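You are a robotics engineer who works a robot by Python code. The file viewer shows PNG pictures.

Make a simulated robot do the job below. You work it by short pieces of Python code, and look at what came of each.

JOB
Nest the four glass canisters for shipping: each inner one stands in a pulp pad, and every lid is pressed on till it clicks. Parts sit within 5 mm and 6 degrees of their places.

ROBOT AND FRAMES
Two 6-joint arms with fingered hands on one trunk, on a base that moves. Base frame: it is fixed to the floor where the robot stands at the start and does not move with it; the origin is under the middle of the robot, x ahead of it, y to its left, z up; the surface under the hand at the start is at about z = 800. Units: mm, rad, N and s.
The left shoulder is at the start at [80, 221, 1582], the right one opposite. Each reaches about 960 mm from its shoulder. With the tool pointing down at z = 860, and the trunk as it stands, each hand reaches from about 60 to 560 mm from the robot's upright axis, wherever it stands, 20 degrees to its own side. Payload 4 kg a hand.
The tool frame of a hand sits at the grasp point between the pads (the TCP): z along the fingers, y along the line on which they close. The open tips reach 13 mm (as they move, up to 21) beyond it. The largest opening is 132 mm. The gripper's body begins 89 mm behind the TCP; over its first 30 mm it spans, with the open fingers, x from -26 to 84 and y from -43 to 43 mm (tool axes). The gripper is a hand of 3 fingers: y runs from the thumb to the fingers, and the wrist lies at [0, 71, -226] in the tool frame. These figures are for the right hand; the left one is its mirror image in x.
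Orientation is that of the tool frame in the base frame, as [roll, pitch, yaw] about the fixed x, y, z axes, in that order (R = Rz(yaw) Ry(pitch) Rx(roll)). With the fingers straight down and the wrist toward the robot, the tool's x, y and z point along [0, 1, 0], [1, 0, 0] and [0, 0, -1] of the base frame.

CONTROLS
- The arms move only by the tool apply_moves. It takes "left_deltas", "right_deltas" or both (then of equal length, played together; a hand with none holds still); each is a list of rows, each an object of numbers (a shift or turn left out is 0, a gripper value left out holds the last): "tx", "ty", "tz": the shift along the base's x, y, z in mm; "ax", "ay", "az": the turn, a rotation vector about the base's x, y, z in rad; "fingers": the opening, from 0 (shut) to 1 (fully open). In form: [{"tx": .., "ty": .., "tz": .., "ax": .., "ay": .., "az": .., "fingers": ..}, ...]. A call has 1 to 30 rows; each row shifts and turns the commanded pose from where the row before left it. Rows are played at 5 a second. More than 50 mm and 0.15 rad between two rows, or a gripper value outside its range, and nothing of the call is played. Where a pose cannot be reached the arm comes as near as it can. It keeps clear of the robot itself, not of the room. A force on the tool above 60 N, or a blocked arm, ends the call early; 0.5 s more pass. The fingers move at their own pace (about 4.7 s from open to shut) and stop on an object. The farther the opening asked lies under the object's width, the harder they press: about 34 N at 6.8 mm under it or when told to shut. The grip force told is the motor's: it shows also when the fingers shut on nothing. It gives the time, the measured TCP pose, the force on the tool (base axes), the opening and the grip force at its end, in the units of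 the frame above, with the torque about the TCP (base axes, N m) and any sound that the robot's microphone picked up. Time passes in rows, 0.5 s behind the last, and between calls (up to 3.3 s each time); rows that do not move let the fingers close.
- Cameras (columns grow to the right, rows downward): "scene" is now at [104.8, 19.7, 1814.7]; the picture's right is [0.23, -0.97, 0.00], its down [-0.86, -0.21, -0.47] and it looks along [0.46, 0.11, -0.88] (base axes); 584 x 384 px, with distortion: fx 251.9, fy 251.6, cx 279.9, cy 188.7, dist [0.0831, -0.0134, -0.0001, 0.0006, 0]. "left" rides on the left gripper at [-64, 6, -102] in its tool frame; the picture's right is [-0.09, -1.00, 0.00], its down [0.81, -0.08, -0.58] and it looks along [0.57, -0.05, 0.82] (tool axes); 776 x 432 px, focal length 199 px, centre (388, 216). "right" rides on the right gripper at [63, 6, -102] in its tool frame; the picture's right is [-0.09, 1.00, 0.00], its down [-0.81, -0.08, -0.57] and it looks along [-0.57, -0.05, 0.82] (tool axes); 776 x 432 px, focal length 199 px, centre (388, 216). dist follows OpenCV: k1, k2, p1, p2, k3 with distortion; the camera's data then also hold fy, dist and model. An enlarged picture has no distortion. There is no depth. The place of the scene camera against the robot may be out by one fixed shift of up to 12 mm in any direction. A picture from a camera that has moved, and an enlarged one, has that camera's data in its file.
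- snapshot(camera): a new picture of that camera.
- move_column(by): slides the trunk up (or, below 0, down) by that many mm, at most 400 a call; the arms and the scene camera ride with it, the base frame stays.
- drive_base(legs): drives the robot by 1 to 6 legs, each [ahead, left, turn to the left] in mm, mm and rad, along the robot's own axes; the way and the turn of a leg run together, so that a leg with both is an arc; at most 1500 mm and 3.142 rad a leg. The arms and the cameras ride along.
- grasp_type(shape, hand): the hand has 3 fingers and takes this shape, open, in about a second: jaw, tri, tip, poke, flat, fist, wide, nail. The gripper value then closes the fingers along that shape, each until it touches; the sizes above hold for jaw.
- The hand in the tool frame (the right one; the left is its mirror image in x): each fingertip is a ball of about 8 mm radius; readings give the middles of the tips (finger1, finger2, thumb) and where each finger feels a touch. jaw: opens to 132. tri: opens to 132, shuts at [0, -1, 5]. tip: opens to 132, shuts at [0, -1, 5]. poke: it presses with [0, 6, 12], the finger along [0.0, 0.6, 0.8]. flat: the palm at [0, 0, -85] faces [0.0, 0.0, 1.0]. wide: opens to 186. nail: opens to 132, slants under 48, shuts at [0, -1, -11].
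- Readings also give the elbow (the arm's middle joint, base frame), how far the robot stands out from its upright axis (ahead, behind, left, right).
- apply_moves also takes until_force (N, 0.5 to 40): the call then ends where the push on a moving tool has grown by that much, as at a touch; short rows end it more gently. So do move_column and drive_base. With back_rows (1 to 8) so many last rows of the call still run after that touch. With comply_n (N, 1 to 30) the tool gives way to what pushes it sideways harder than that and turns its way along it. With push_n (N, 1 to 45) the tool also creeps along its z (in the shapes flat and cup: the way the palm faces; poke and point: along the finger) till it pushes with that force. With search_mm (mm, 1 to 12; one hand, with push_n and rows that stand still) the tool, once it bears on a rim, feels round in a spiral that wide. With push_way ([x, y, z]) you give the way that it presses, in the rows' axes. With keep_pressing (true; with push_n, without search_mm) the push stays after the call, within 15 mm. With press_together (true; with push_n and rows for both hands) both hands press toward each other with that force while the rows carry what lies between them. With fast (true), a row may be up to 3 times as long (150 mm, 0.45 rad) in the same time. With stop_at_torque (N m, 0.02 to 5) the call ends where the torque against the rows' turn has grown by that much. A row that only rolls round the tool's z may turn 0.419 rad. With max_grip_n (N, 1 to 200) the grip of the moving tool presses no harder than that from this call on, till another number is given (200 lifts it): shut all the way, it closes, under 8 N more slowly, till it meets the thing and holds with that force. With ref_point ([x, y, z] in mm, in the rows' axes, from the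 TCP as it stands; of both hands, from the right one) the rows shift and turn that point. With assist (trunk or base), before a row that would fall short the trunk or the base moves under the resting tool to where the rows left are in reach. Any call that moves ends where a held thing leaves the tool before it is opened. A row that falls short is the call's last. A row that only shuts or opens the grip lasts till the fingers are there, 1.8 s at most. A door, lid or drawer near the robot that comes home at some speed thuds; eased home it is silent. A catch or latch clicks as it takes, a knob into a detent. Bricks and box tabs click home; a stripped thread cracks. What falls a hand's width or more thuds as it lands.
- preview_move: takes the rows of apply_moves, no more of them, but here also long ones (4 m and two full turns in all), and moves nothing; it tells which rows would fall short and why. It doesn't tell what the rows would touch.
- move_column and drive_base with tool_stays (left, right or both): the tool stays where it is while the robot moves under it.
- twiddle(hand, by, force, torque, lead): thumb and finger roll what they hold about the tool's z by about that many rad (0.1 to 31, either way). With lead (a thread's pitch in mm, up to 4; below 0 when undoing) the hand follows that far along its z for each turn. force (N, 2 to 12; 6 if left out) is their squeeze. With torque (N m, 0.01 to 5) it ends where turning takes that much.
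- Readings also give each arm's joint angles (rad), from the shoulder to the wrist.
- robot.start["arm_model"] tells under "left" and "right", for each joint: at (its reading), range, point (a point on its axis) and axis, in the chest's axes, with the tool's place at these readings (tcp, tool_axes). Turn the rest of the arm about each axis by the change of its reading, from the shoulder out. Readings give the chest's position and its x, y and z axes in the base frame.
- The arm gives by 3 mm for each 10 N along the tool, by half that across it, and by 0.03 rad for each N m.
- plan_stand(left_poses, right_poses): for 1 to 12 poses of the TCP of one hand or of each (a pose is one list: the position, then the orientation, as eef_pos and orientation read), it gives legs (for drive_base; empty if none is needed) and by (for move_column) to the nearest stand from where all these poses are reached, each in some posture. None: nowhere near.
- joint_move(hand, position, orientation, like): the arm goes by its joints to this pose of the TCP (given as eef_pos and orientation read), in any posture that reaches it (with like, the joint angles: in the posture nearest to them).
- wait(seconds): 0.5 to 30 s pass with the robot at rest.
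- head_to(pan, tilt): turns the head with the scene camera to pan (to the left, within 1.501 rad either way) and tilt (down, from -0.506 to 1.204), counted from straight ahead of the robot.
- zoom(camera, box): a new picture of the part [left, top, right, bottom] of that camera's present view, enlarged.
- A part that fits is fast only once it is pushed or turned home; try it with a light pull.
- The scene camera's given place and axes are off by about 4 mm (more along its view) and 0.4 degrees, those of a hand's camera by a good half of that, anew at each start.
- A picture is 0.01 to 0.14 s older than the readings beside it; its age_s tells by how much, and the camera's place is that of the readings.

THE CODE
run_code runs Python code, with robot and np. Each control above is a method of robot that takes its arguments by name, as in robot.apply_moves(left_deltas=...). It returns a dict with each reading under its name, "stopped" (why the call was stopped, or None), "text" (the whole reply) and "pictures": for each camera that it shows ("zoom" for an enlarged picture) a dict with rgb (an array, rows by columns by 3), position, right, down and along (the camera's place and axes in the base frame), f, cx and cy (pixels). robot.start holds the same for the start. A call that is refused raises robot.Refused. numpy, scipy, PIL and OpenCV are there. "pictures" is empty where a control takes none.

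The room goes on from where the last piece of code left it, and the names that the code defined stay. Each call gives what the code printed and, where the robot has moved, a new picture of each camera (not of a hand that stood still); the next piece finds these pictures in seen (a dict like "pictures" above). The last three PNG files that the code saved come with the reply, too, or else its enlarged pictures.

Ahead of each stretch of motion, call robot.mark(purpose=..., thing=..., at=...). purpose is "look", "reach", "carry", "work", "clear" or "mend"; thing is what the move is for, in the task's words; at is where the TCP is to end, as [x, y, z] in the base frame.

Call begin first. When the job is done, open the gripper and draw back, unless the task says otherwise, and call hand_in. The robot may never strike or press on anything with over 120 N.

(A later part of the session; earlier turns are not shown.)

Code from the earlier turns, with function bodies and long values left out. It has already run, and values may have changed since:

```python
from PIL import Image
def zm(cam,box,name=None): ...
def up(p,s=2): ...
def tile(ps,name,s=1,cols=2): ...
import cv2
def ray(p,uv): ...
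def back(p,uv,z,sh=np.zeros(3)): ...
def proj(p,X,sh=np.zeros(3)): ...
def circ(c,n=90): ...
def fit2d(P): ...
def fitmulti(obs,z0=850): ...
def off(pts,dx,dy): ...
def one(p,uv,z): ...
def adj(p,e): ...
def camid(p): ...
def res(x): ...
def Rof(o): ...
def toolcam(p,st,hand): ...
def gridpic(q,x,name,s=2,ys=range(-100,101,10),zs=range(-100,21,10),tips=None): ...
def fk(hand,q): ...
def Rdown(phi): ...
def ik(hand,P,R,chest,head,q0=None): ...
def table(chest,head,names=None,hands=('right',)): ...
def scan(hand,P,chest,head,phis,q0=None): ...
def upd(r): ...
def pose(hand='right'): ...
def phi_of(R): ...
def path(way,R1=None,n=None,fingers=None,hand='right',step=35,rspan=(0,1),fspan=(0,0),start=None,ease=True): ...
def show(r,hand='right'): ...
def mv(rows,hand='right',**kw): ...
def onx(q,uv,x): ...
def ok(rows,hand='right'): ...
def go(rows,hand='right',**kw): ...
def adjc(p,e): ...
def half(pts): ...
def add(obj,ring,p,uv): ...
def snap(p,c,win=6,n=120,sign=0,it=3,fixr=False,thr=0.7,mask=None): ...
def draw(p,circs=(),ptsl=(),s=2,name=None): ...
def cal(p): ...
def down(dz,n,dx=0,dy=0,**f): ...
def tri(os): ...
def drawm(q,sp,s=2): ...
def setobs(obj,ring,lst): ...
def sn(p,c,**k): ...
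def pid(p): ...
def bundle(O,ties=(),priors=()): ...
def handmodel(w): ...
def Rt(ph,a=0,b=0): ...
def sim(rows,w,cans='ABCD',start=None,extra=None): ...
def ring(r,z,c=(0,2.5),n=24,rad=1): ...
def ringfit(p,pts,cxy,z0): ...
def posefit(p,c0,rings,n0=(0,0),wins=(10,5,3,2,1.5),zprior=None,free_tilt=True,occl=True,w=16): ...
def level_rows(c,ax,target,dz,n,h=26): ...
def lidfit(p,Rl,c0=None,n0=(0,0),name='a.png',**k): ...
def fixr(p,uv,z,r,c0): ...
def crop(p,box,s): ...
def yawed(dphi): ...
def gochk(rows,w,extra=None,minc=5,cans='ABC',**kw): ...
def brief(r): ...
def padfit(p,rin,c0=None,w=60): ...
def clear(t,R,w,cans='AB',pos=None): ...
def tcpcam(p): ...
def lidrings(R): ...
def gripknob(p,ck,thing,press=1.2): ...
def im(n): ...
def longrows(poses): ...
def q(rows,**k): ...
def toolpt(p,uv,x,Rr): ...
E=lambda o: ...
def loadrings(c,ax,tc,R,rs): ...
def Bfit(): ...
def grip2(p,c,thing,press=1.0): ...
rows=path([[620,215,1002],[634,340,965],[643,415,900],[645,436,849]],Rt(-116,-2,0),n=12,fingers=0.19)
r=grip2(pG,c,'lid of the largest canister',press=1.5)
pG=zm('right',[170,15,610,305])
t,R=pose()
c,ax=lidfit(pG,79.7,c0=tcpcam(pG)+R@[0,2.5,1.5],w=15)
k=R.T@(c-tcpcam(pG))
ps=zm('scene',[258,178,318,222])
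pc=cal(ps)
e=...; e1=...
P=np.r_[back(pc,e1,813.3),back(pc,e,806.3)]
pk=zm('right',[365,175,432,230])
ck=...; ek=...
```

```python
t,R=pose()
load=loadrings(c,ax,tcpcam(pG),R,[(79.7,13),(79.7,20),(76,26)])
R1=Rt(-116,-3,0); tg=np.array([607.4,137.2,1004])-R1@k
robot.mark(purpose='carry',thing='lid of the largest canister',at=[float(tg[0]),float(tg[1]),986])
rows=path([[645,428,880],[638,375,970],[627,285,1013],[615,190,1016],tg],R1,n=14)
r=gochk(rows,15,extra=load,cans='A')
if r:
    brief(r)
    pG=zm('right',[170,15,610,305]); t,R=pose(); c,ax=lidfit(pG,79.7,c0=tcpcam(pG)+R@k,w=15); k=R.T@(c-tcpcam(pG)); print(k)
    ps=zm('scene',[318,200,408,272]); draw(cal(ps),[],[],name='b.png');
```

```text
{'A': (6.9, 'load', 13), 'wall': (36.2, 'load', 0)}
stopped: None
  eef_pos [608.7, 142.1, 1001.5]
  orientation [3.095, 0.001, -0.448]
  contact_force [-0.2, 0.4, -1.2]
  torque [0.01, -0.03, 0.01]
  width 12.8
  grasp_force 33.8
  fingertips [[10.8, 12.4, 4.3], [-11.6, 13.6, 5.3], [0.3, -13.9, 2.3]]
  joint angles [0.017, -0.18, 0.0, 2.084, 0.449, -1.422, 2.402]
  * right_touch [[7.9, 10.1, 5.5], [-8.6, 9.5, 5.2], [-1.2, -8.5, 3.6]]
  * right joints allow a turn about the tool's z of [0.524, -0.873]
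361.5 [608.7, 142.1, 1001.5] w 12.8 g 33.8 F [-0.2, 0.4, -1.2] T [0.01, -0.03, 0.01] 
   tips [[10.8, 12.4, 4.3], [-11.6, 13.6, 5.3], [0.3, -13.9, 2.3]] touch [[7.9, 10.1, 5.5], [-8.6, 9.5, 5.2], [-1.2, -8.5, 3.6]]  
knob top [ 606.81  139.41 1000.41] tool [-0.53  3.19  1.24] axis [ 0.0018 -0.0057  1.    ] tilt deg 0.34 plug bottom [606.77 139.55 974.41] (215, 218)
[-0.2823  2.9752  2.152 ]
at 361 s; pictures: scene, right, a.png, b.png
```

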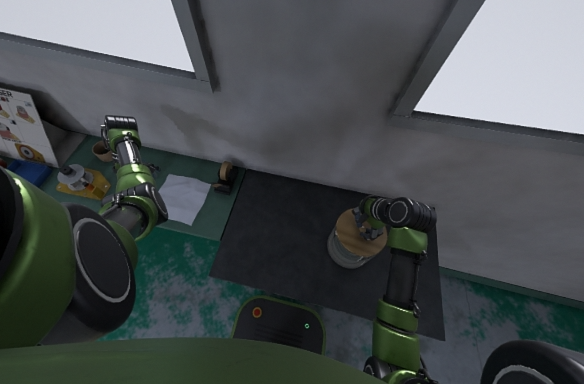

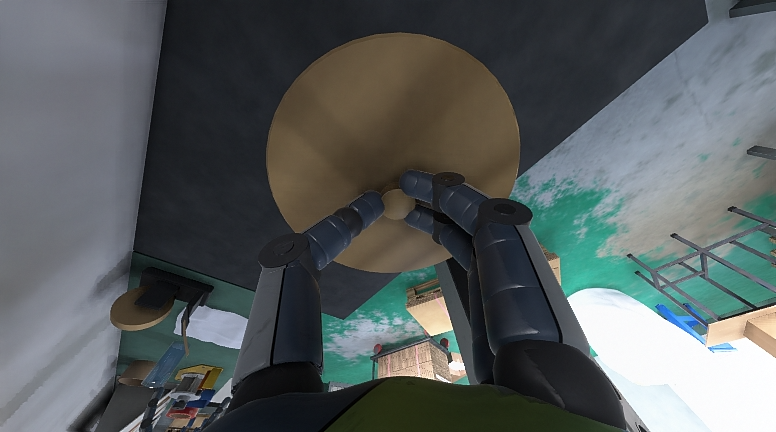

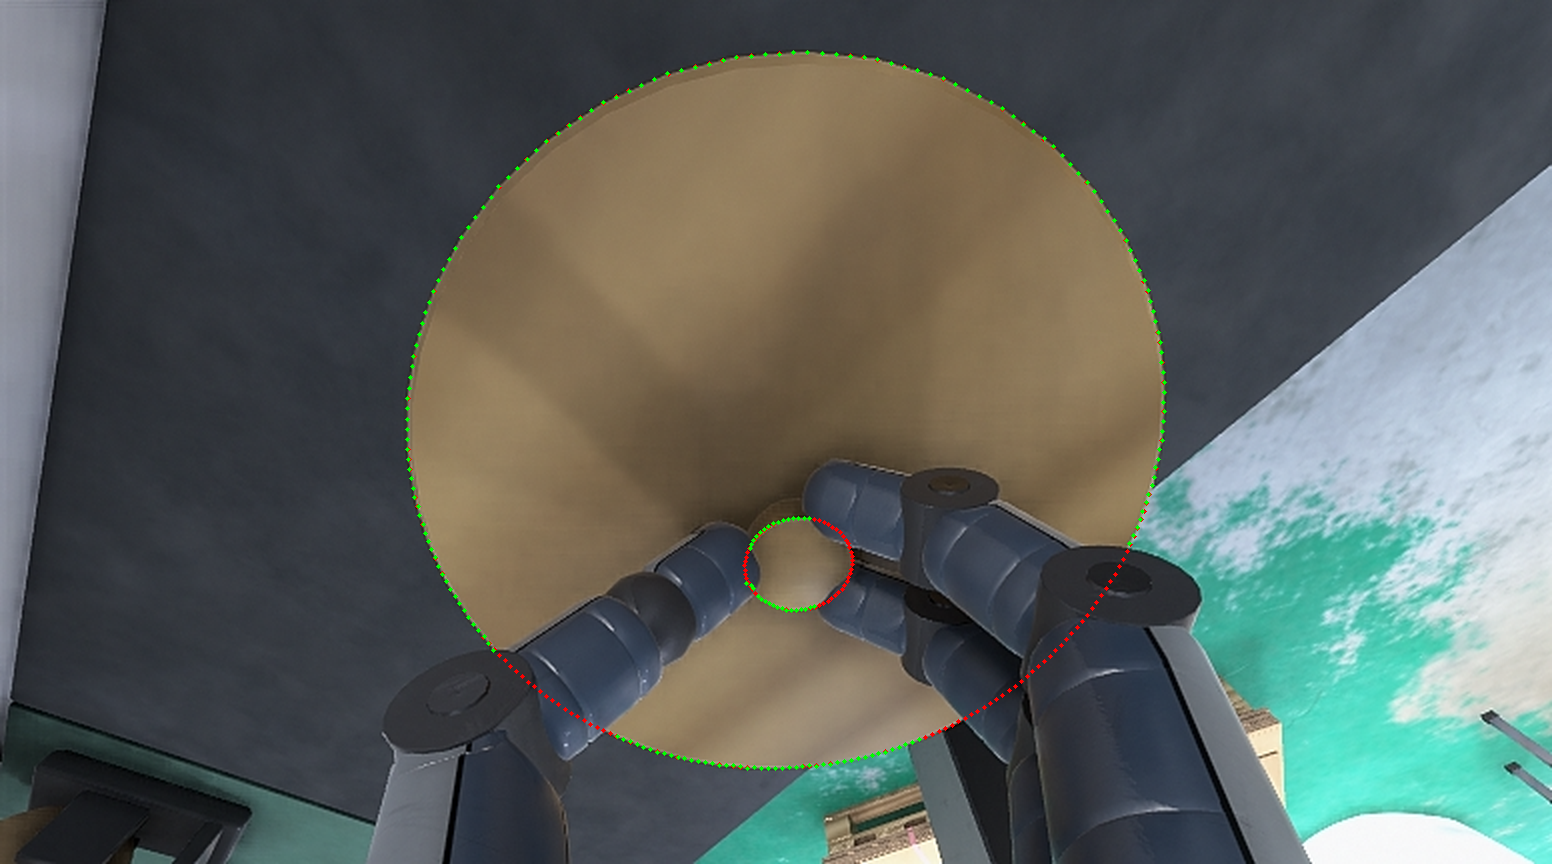

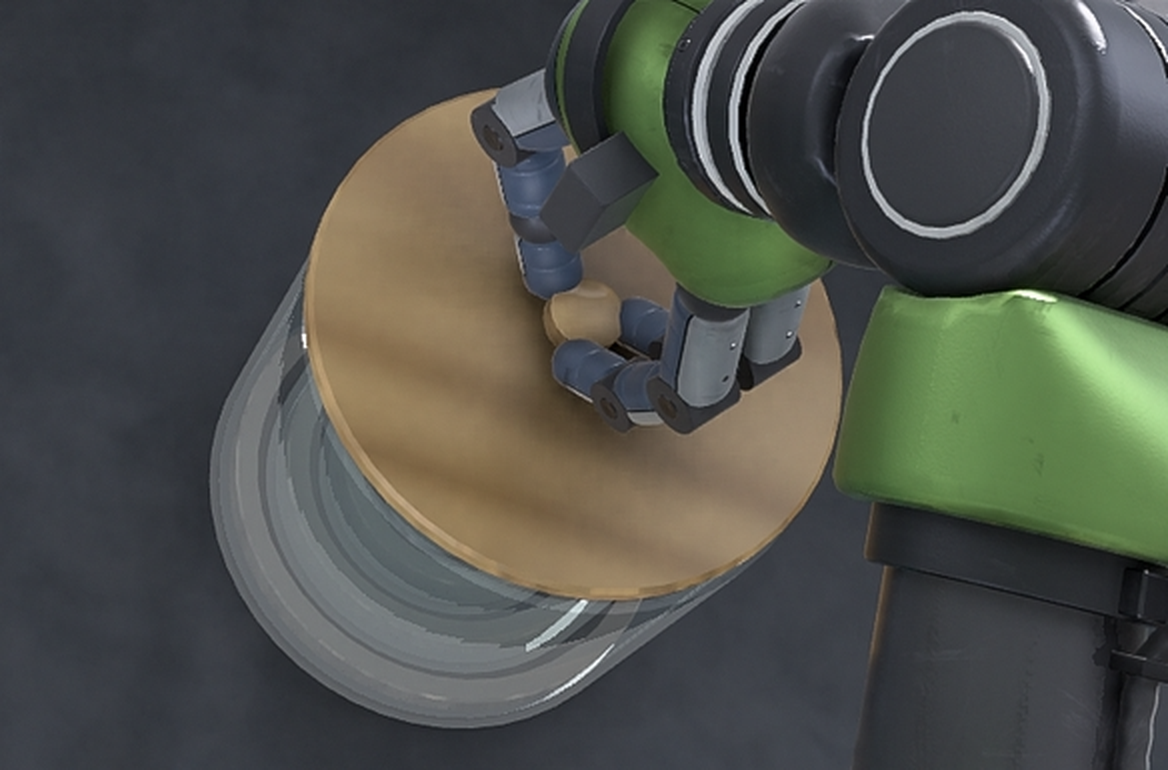

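```python
pc=cal(ps)
cb,eb=snap(pc,(607.3,137.2,801.3,79.8),win=8,sign=-1,mask=lambda uv:(uv[:,0]<290)&(uv[:,1]>200)&((uv[:,0]<150)|(uv[:,1]>310)))
cl,el=snap(pc,(c[0],c[1],c[2]-20,79.7),win=4,sign=0,mask=lambda uv:(uv[:,0]<400)&(uv[:,1]>170))
ct,et=snap(pc,(c[0],c[1],c[2]-14.2,79.7),win=4,sign=-1,mask=lambda uv:((uv[:,0]<235)&(uv[:,1]<120))|((uv[:,0]>400)&(uv[:,1]>145)&(uv[:,1]<200)))
print(cb.round(1),len(eb),fixr(pc,eb,801.3,79.7,cb[:2])); print(cl.round(1),len(el),fixr(pc,el,c[2]-20,79.7,cl[:2])); print(ct.round(1),len(et),fixr(pc,et,c[2]-14.2,79.7,ct[:2]))
pz=zm('scene',[334,220,390,262]); draw(cal(pz),[(*fixr(pc,eb,801.3,79.7,cb[:2])[0],965.3,79.8)],[],name='a.png');
```

```text
[609.6 136.1 801.3  80. ] 50 (array([609.21, 136.19]), np.float64(0.12))
[609.  138.9 980.4  80.2] 43 (array([608.46, 138.75]), np.float64(0.18))
[608.1 139.2 986.2  79.8] 27 (array([608.32, 139.28]), np.float64(0.12))
at 361 s; pictures: a.png
```

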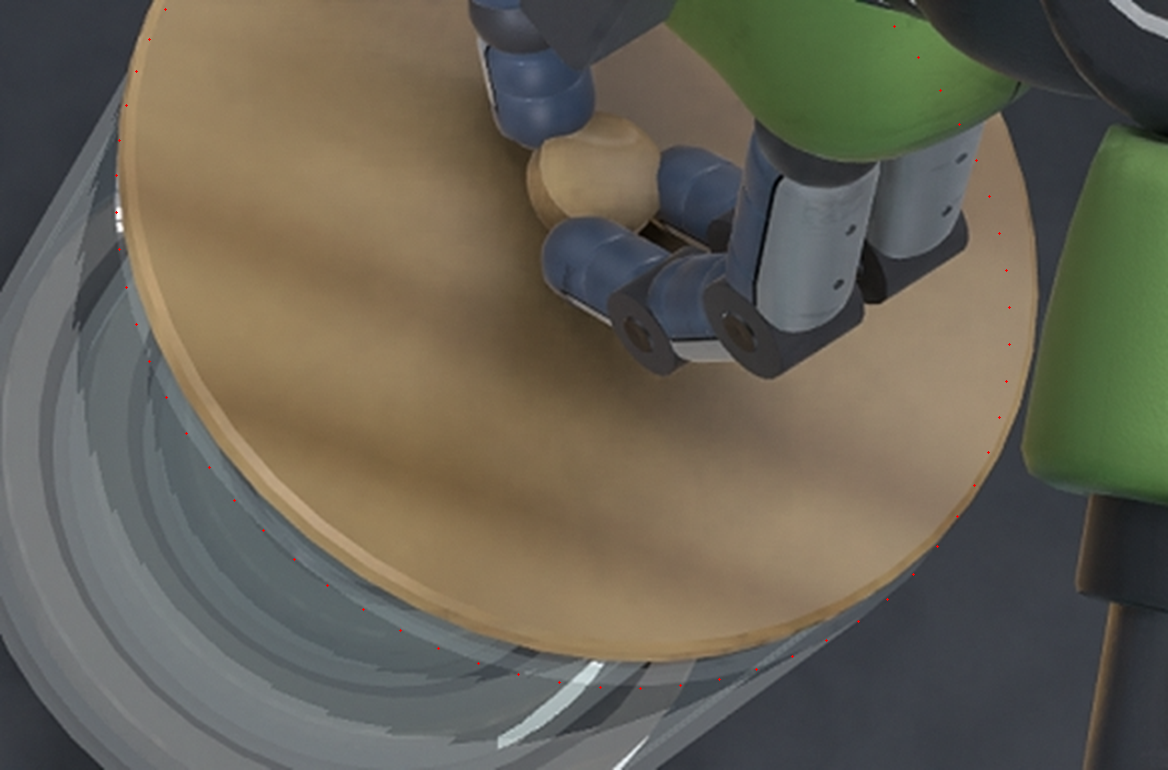

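```python
r=go(level_rows(c,ax,(607.4,136.9),-6,3)+down(-12,8),until_force=4)
pG=zm('right',[170,15,610,305]); t,R=pose(); c,ax=lidfit(pG,79.7,c0=tcpcam(pG)+R@k,w=15,name=None)
if c[2]<988.3 and ax[2]>0.9996:
    robot.mark(purpose='work',thing='lid of the largest canister',at=[float(t[0]),float(t[1]),986])
    r=q(down(-12,7)+[dict(),dict()],until_force=38)
    pG=zm('right',[170,15,610,305]); t,R=pose(); c,ax=lidfit(pG,79.7,c0=tcpcam(pG)+R@k,w=15,name=None)
ps=zm('scene',[318,200,408,272]); draw(cal(ps),[],[],name='b.png');
```

```text
stopped: stopped in row 11 (right hand): the force on the tool changed by as much as was asked; the commanded pose now lies on the row's line, as far along as the tool got
  eef_pos [608.6, 140.7, 988.3]
  orientation [3.087, -0.007, -0.448]
  contact_force [-0.4, 0.5, -1.2]
  torque [-0.02, 0.01, 0.03]
  width 12.8
  grasp_force 34.0
  fingertips [[10.8, 12.4, 4.3], [-11.6, 13.6, 5.3], [0.3, -13.9, 2.3]]
  joint angles [0.019, -0.188, 0.0, 2.051, 0.442, -1.386, 2.381]
  * right_touch [[8.0, 9.5, 5.4], [-8.0, 10.1, 5.0], [-1.1, -8.0, 4.6]]
  * right joints allow a turn about the tool's z of [0.524, -1.047]
  * stopped in row 11 (right hand) the force on the tool changed by as much as was asked; the commanded pose now lies on the row's line, as far along as the tool got
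knob top [607.92 137.36 987.67] tool [0.83 3.26 0.81] axis [0.0021 0.0018 1.    ] tilt deg 0.16 plug bottom [607.87 137.31 961.67] (213, 217)
366.3 [609.3, 139.5, 986.4] w 14.8 g 33.7 F [-1.54, -2.9, 22.59] T [-0.08, 0.07, -0.02] 
   tips [[10.8, 12.4, 4.3], [-11.6, 13.6, 5.3], [0.6, -12.1, 2.5]] touch [[8.6, 11.0, 7.0], [-9.3, 11.0, 5.5], [-1.2, -7.9, 4.8]] snap 
knob top [607.86 136.94 983.7 ] tool [-0.2   2.78  2.86] axis [ 0.0029 -0.0001  1.    ] tilt deg 0.17 plug bottom [607.79 136.94 957.7 ] (213, 218)
at 366 s; pictures: scene, right, b.png
```

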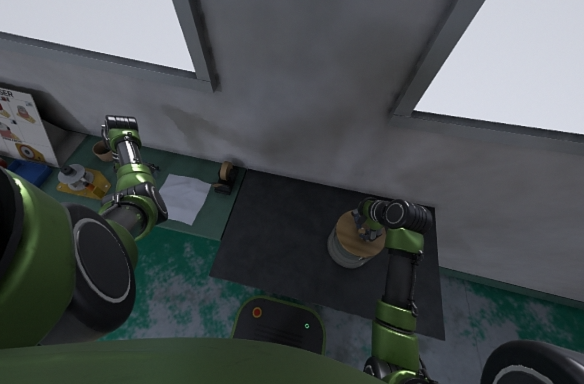

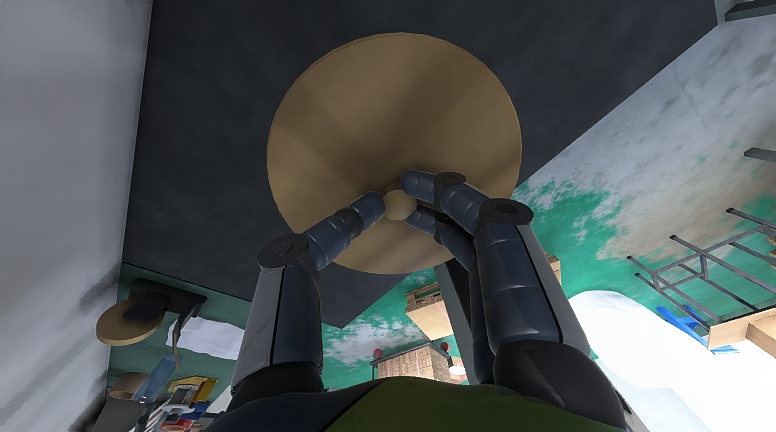

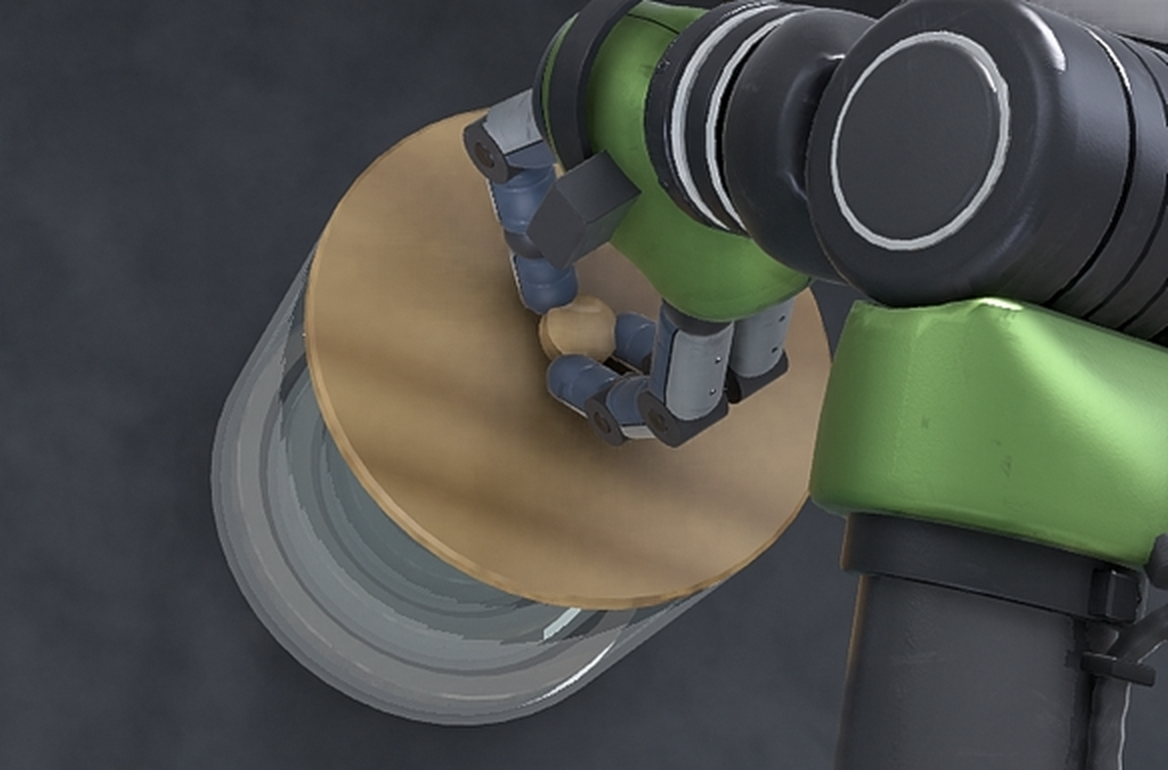

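```python
r=q(down(11.2,3)+[dict(),dict(),dict()])
for i in range(3):
    f=r['right_mean force'][2]
    if r.get('heard') or f<-2.7: break
    r=q([dict(tz=float(min(1.6,(f+3.5)/2.3))),dict(),dict(),dict()])
if not r.get('heard'):
    robot.mark(purpose='clear',thing='nested canisters',at=[690,-90,1020])
    r=q([dict(tz=-0.7,fingers=0.24),dict(fingers=0.24)])
    if not r.get('heard'):
        t,R=pose()
        rows=path([t+[1,-2,35],[630,80,1040],[670,-30,1032],[690,-90,1020]],Rdown(-122),n=10)
        for r_ in rows[2:]: r_['fingers']=1.0
        r=go(rows); brief(r)
        ps=zm('scene',[318,200,408,272]); draw(cal(ps),[],[],name='b.png');
```

```text
367.6 [609.1, 139.1, 986.8] w 14.8 g 33.5 F [2.72, -0.77, -2.98] T [-0.07, -0.03, 0.0] 
   tips [[10.8, 12.4, 4.3], [-11.6, 13.6, 5.3], [0.3, -13.1, 2.9]] touch [[8.1, 10.1, 5.6], [-8.2, 10.3, 3.9], [-0.5, -7.3, 2.0]]  
369.4 [607.6, 139.2, 988.4] w 35.4 g 0.1 F [-1.7, -3.8, 5.8] T [0.12, -0.05, -0.06] 
   tips [[13.0, 24.3, 5.0], [-12.4, 24.0, 5.8], [-0.3, -27.7, 2.6]] touch [None, None, [-1.7, -29.3, 14.0]]  
stopped: None
  eef_pos [690.8, -89.7, 1018.7]
  orientation [-3.141, 0.0, -0.561]
  contact_force [0.7, -0.3, -0.4]
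  torque [-0.01, 0.0, -0.01]
  width 130.6
  grasp_force 0.1
  fingertips [[12.1, 74.1, 5.0], [-12.2, 73.6, 5.1], [-0.2, -74.9, 4.0]]
  joint angles [0.717, 0.033, 0.0, 1.902, 0.693, -1.724, 1.958]
  * right joints allow a turn about the tool's z of [1.047, -0.349]
372.2 [690.8, -89.7, 1018.7] w 130.6 g 0.1 F [0.7, -0.3, -0.4] T [-0.01, 0.0, -0.01] 
   tips [[12.1, 74.1, 5.0], [-12.2, 73.6, 5.1], [-0.2, -74.9, 4.0]] touch None
at 372 s; pictures: scene, right, b.png
```

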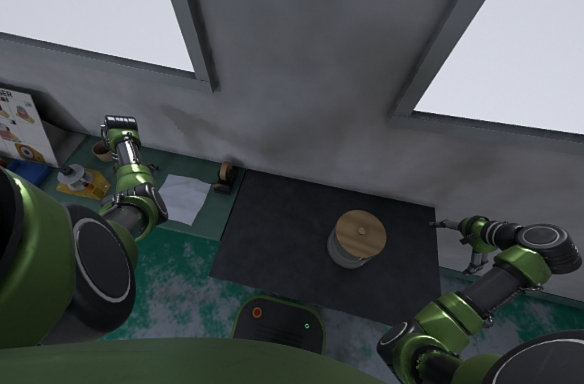

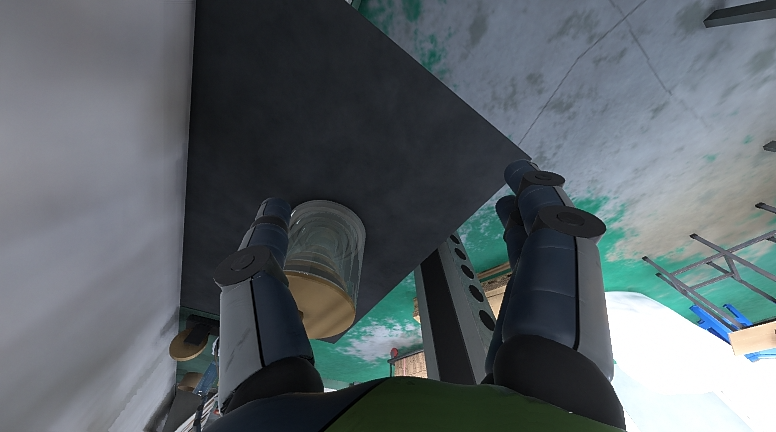

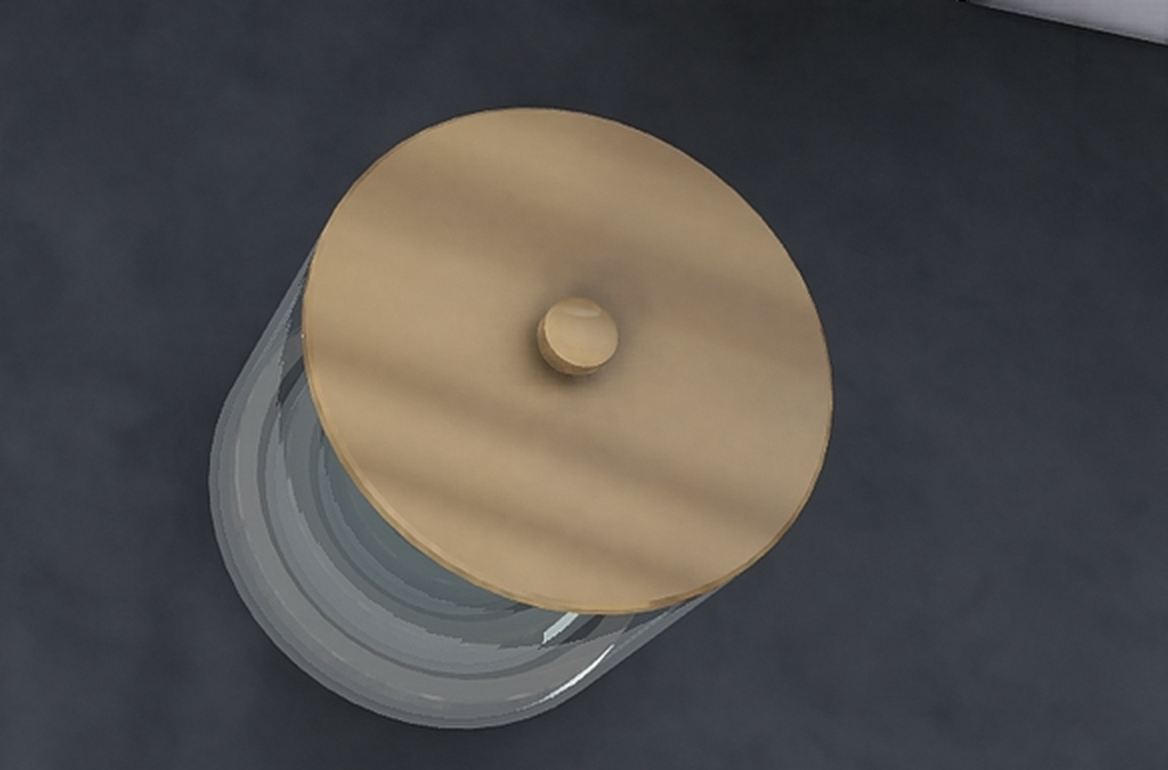

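```python
pN=zm('right',[255,192,395,345]); pc=cal(pN)
im=cv2.resize(pN['rgb'],None,fx=3,fy=3,interpolation=cv2.INTER_CUBIC).astype(float)
im=np.clip((im-30)*2.2,0,255).astype(np.uint8); im2=im.copy()
for cc,col in [((607.5,137,801,79.8),(255,0,0)),((607.5,137,965,79.8),(255,0,0)),((607.5,137,934,62.8),(0,255,0)),((607.5,137,902,46.2),(255,255,0)),((607.5,137,871.5,29.7),(0,255,255))]:
    for u in (proj(pc,circ(cc,48))+.5)*3: cv2.circle(im2,(int(u[0]),int(u[1])),2,col,-1)
W=im.shape[1]; a,b=W//2-450,W//2+450
Image.fromarray(np.hstack([im[::-1,::-1][:,a:b],im2[::-1,::-1][:,a:b]])).save('a.png')
pc=cal(ps)
cb,eb=snap(pc,(607.3,137.2,801.3,79.8),win=8,sign=-1,mask=lambda uv:(uv[:,0]<290)&(uv[:,1]>200)&((uv[:,0]<150)|(uv[:,1]>310)))
ct,et=snap(pc,(608.5,136.5,970.5,79.7),win=6,sign=-1,mask=lambda uv:(uv[:,1]<115)|((uv[:,0]>380)&(uv[:,1]<230)))
print(fixr(pc,eb,801.3,79.7,cb[:2]),fixr(pc,et,970.5,79.7,ct[:2]))
```

```text
(array([609.1 , 136.32]), np.float64(0.13)) (array([609.62, 136.55]), np.float64(0.14))
at 372 s; pictures: a.png
```

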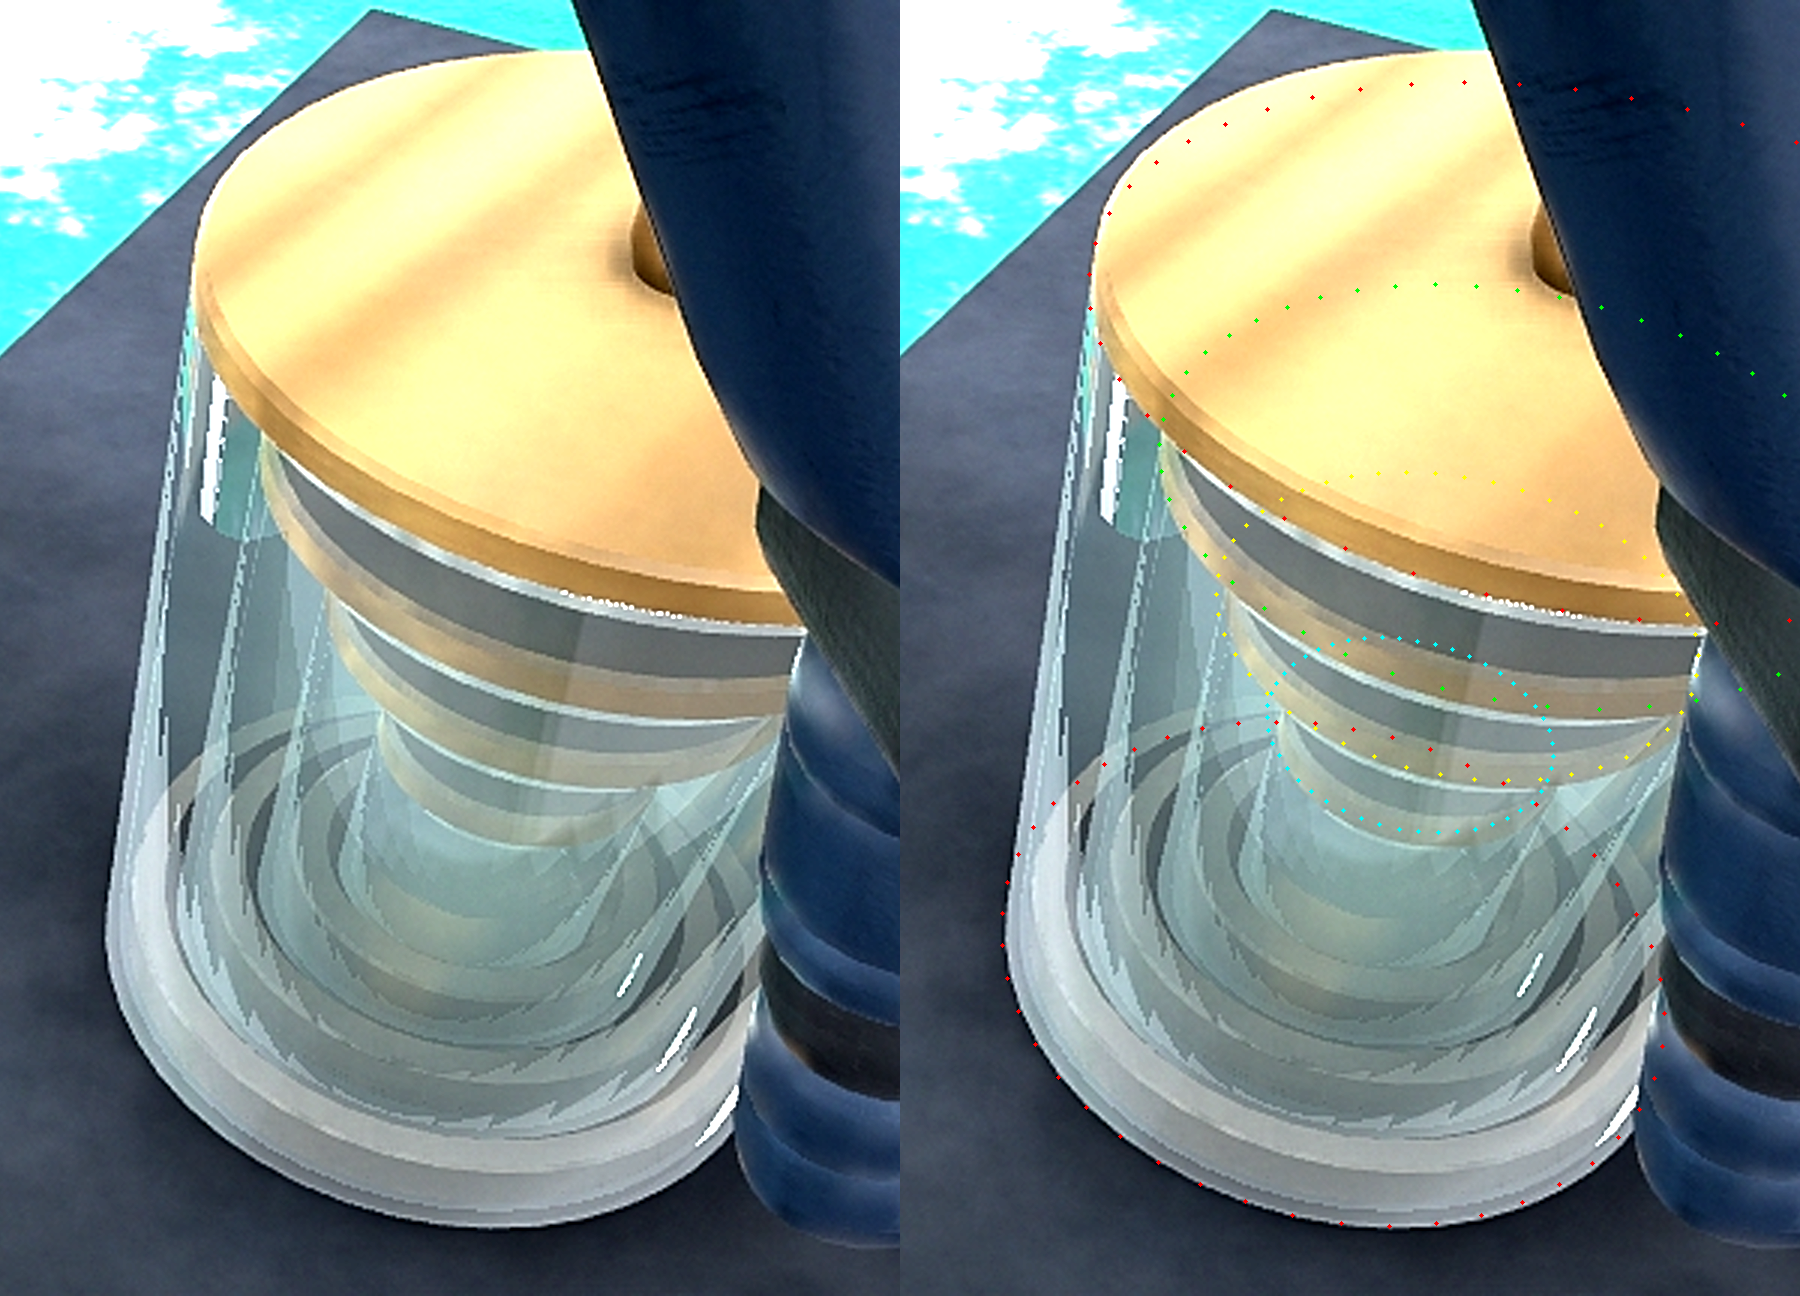

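```python
pc=cal(pN); H=im.shape[0]
def unp(P): P=np.array(P,float); return np.c_[(W-1-(P[:,0]+a)+.5)/3-.5,(H-1-P[:,1]+.5)/3-.5]
pts={'A':([(197,330),(240,417),(300,470),(400,540),(500,582),(600,607),(700,622),(790,626)],964.5,79.7),
'B':([(265,490),(300,558),(350,608),(450,665),(550,699),(650,717),(750,720)],934,62.8),
'C':([(331,630),(360,682),(420,733),(500,769),(600,787),(700,779)],902,46.2),
'D':([(380,740),(400,787),(450,826),(540,847),(600,840),(640,815)],871,29.7)}
for n_,(P,z,r_) in pts.items(): print(n_,fixr(pc,unp(P),z,r_,np.array([607.5,137.])))
```

```text
A (array([608.28, 135.94]), np.float64(0.7))
B (array([609.54, 135.32]), np.float64(0.26))
C (array([610.12, 137.1 ]), np.float64(0.11))
D (array([611.31, 135.87]), np.float64(0.42))
at 372 s; pictures: none, as the robot has not moved
```

Request:
hand_in()

```text
Handed in.
```

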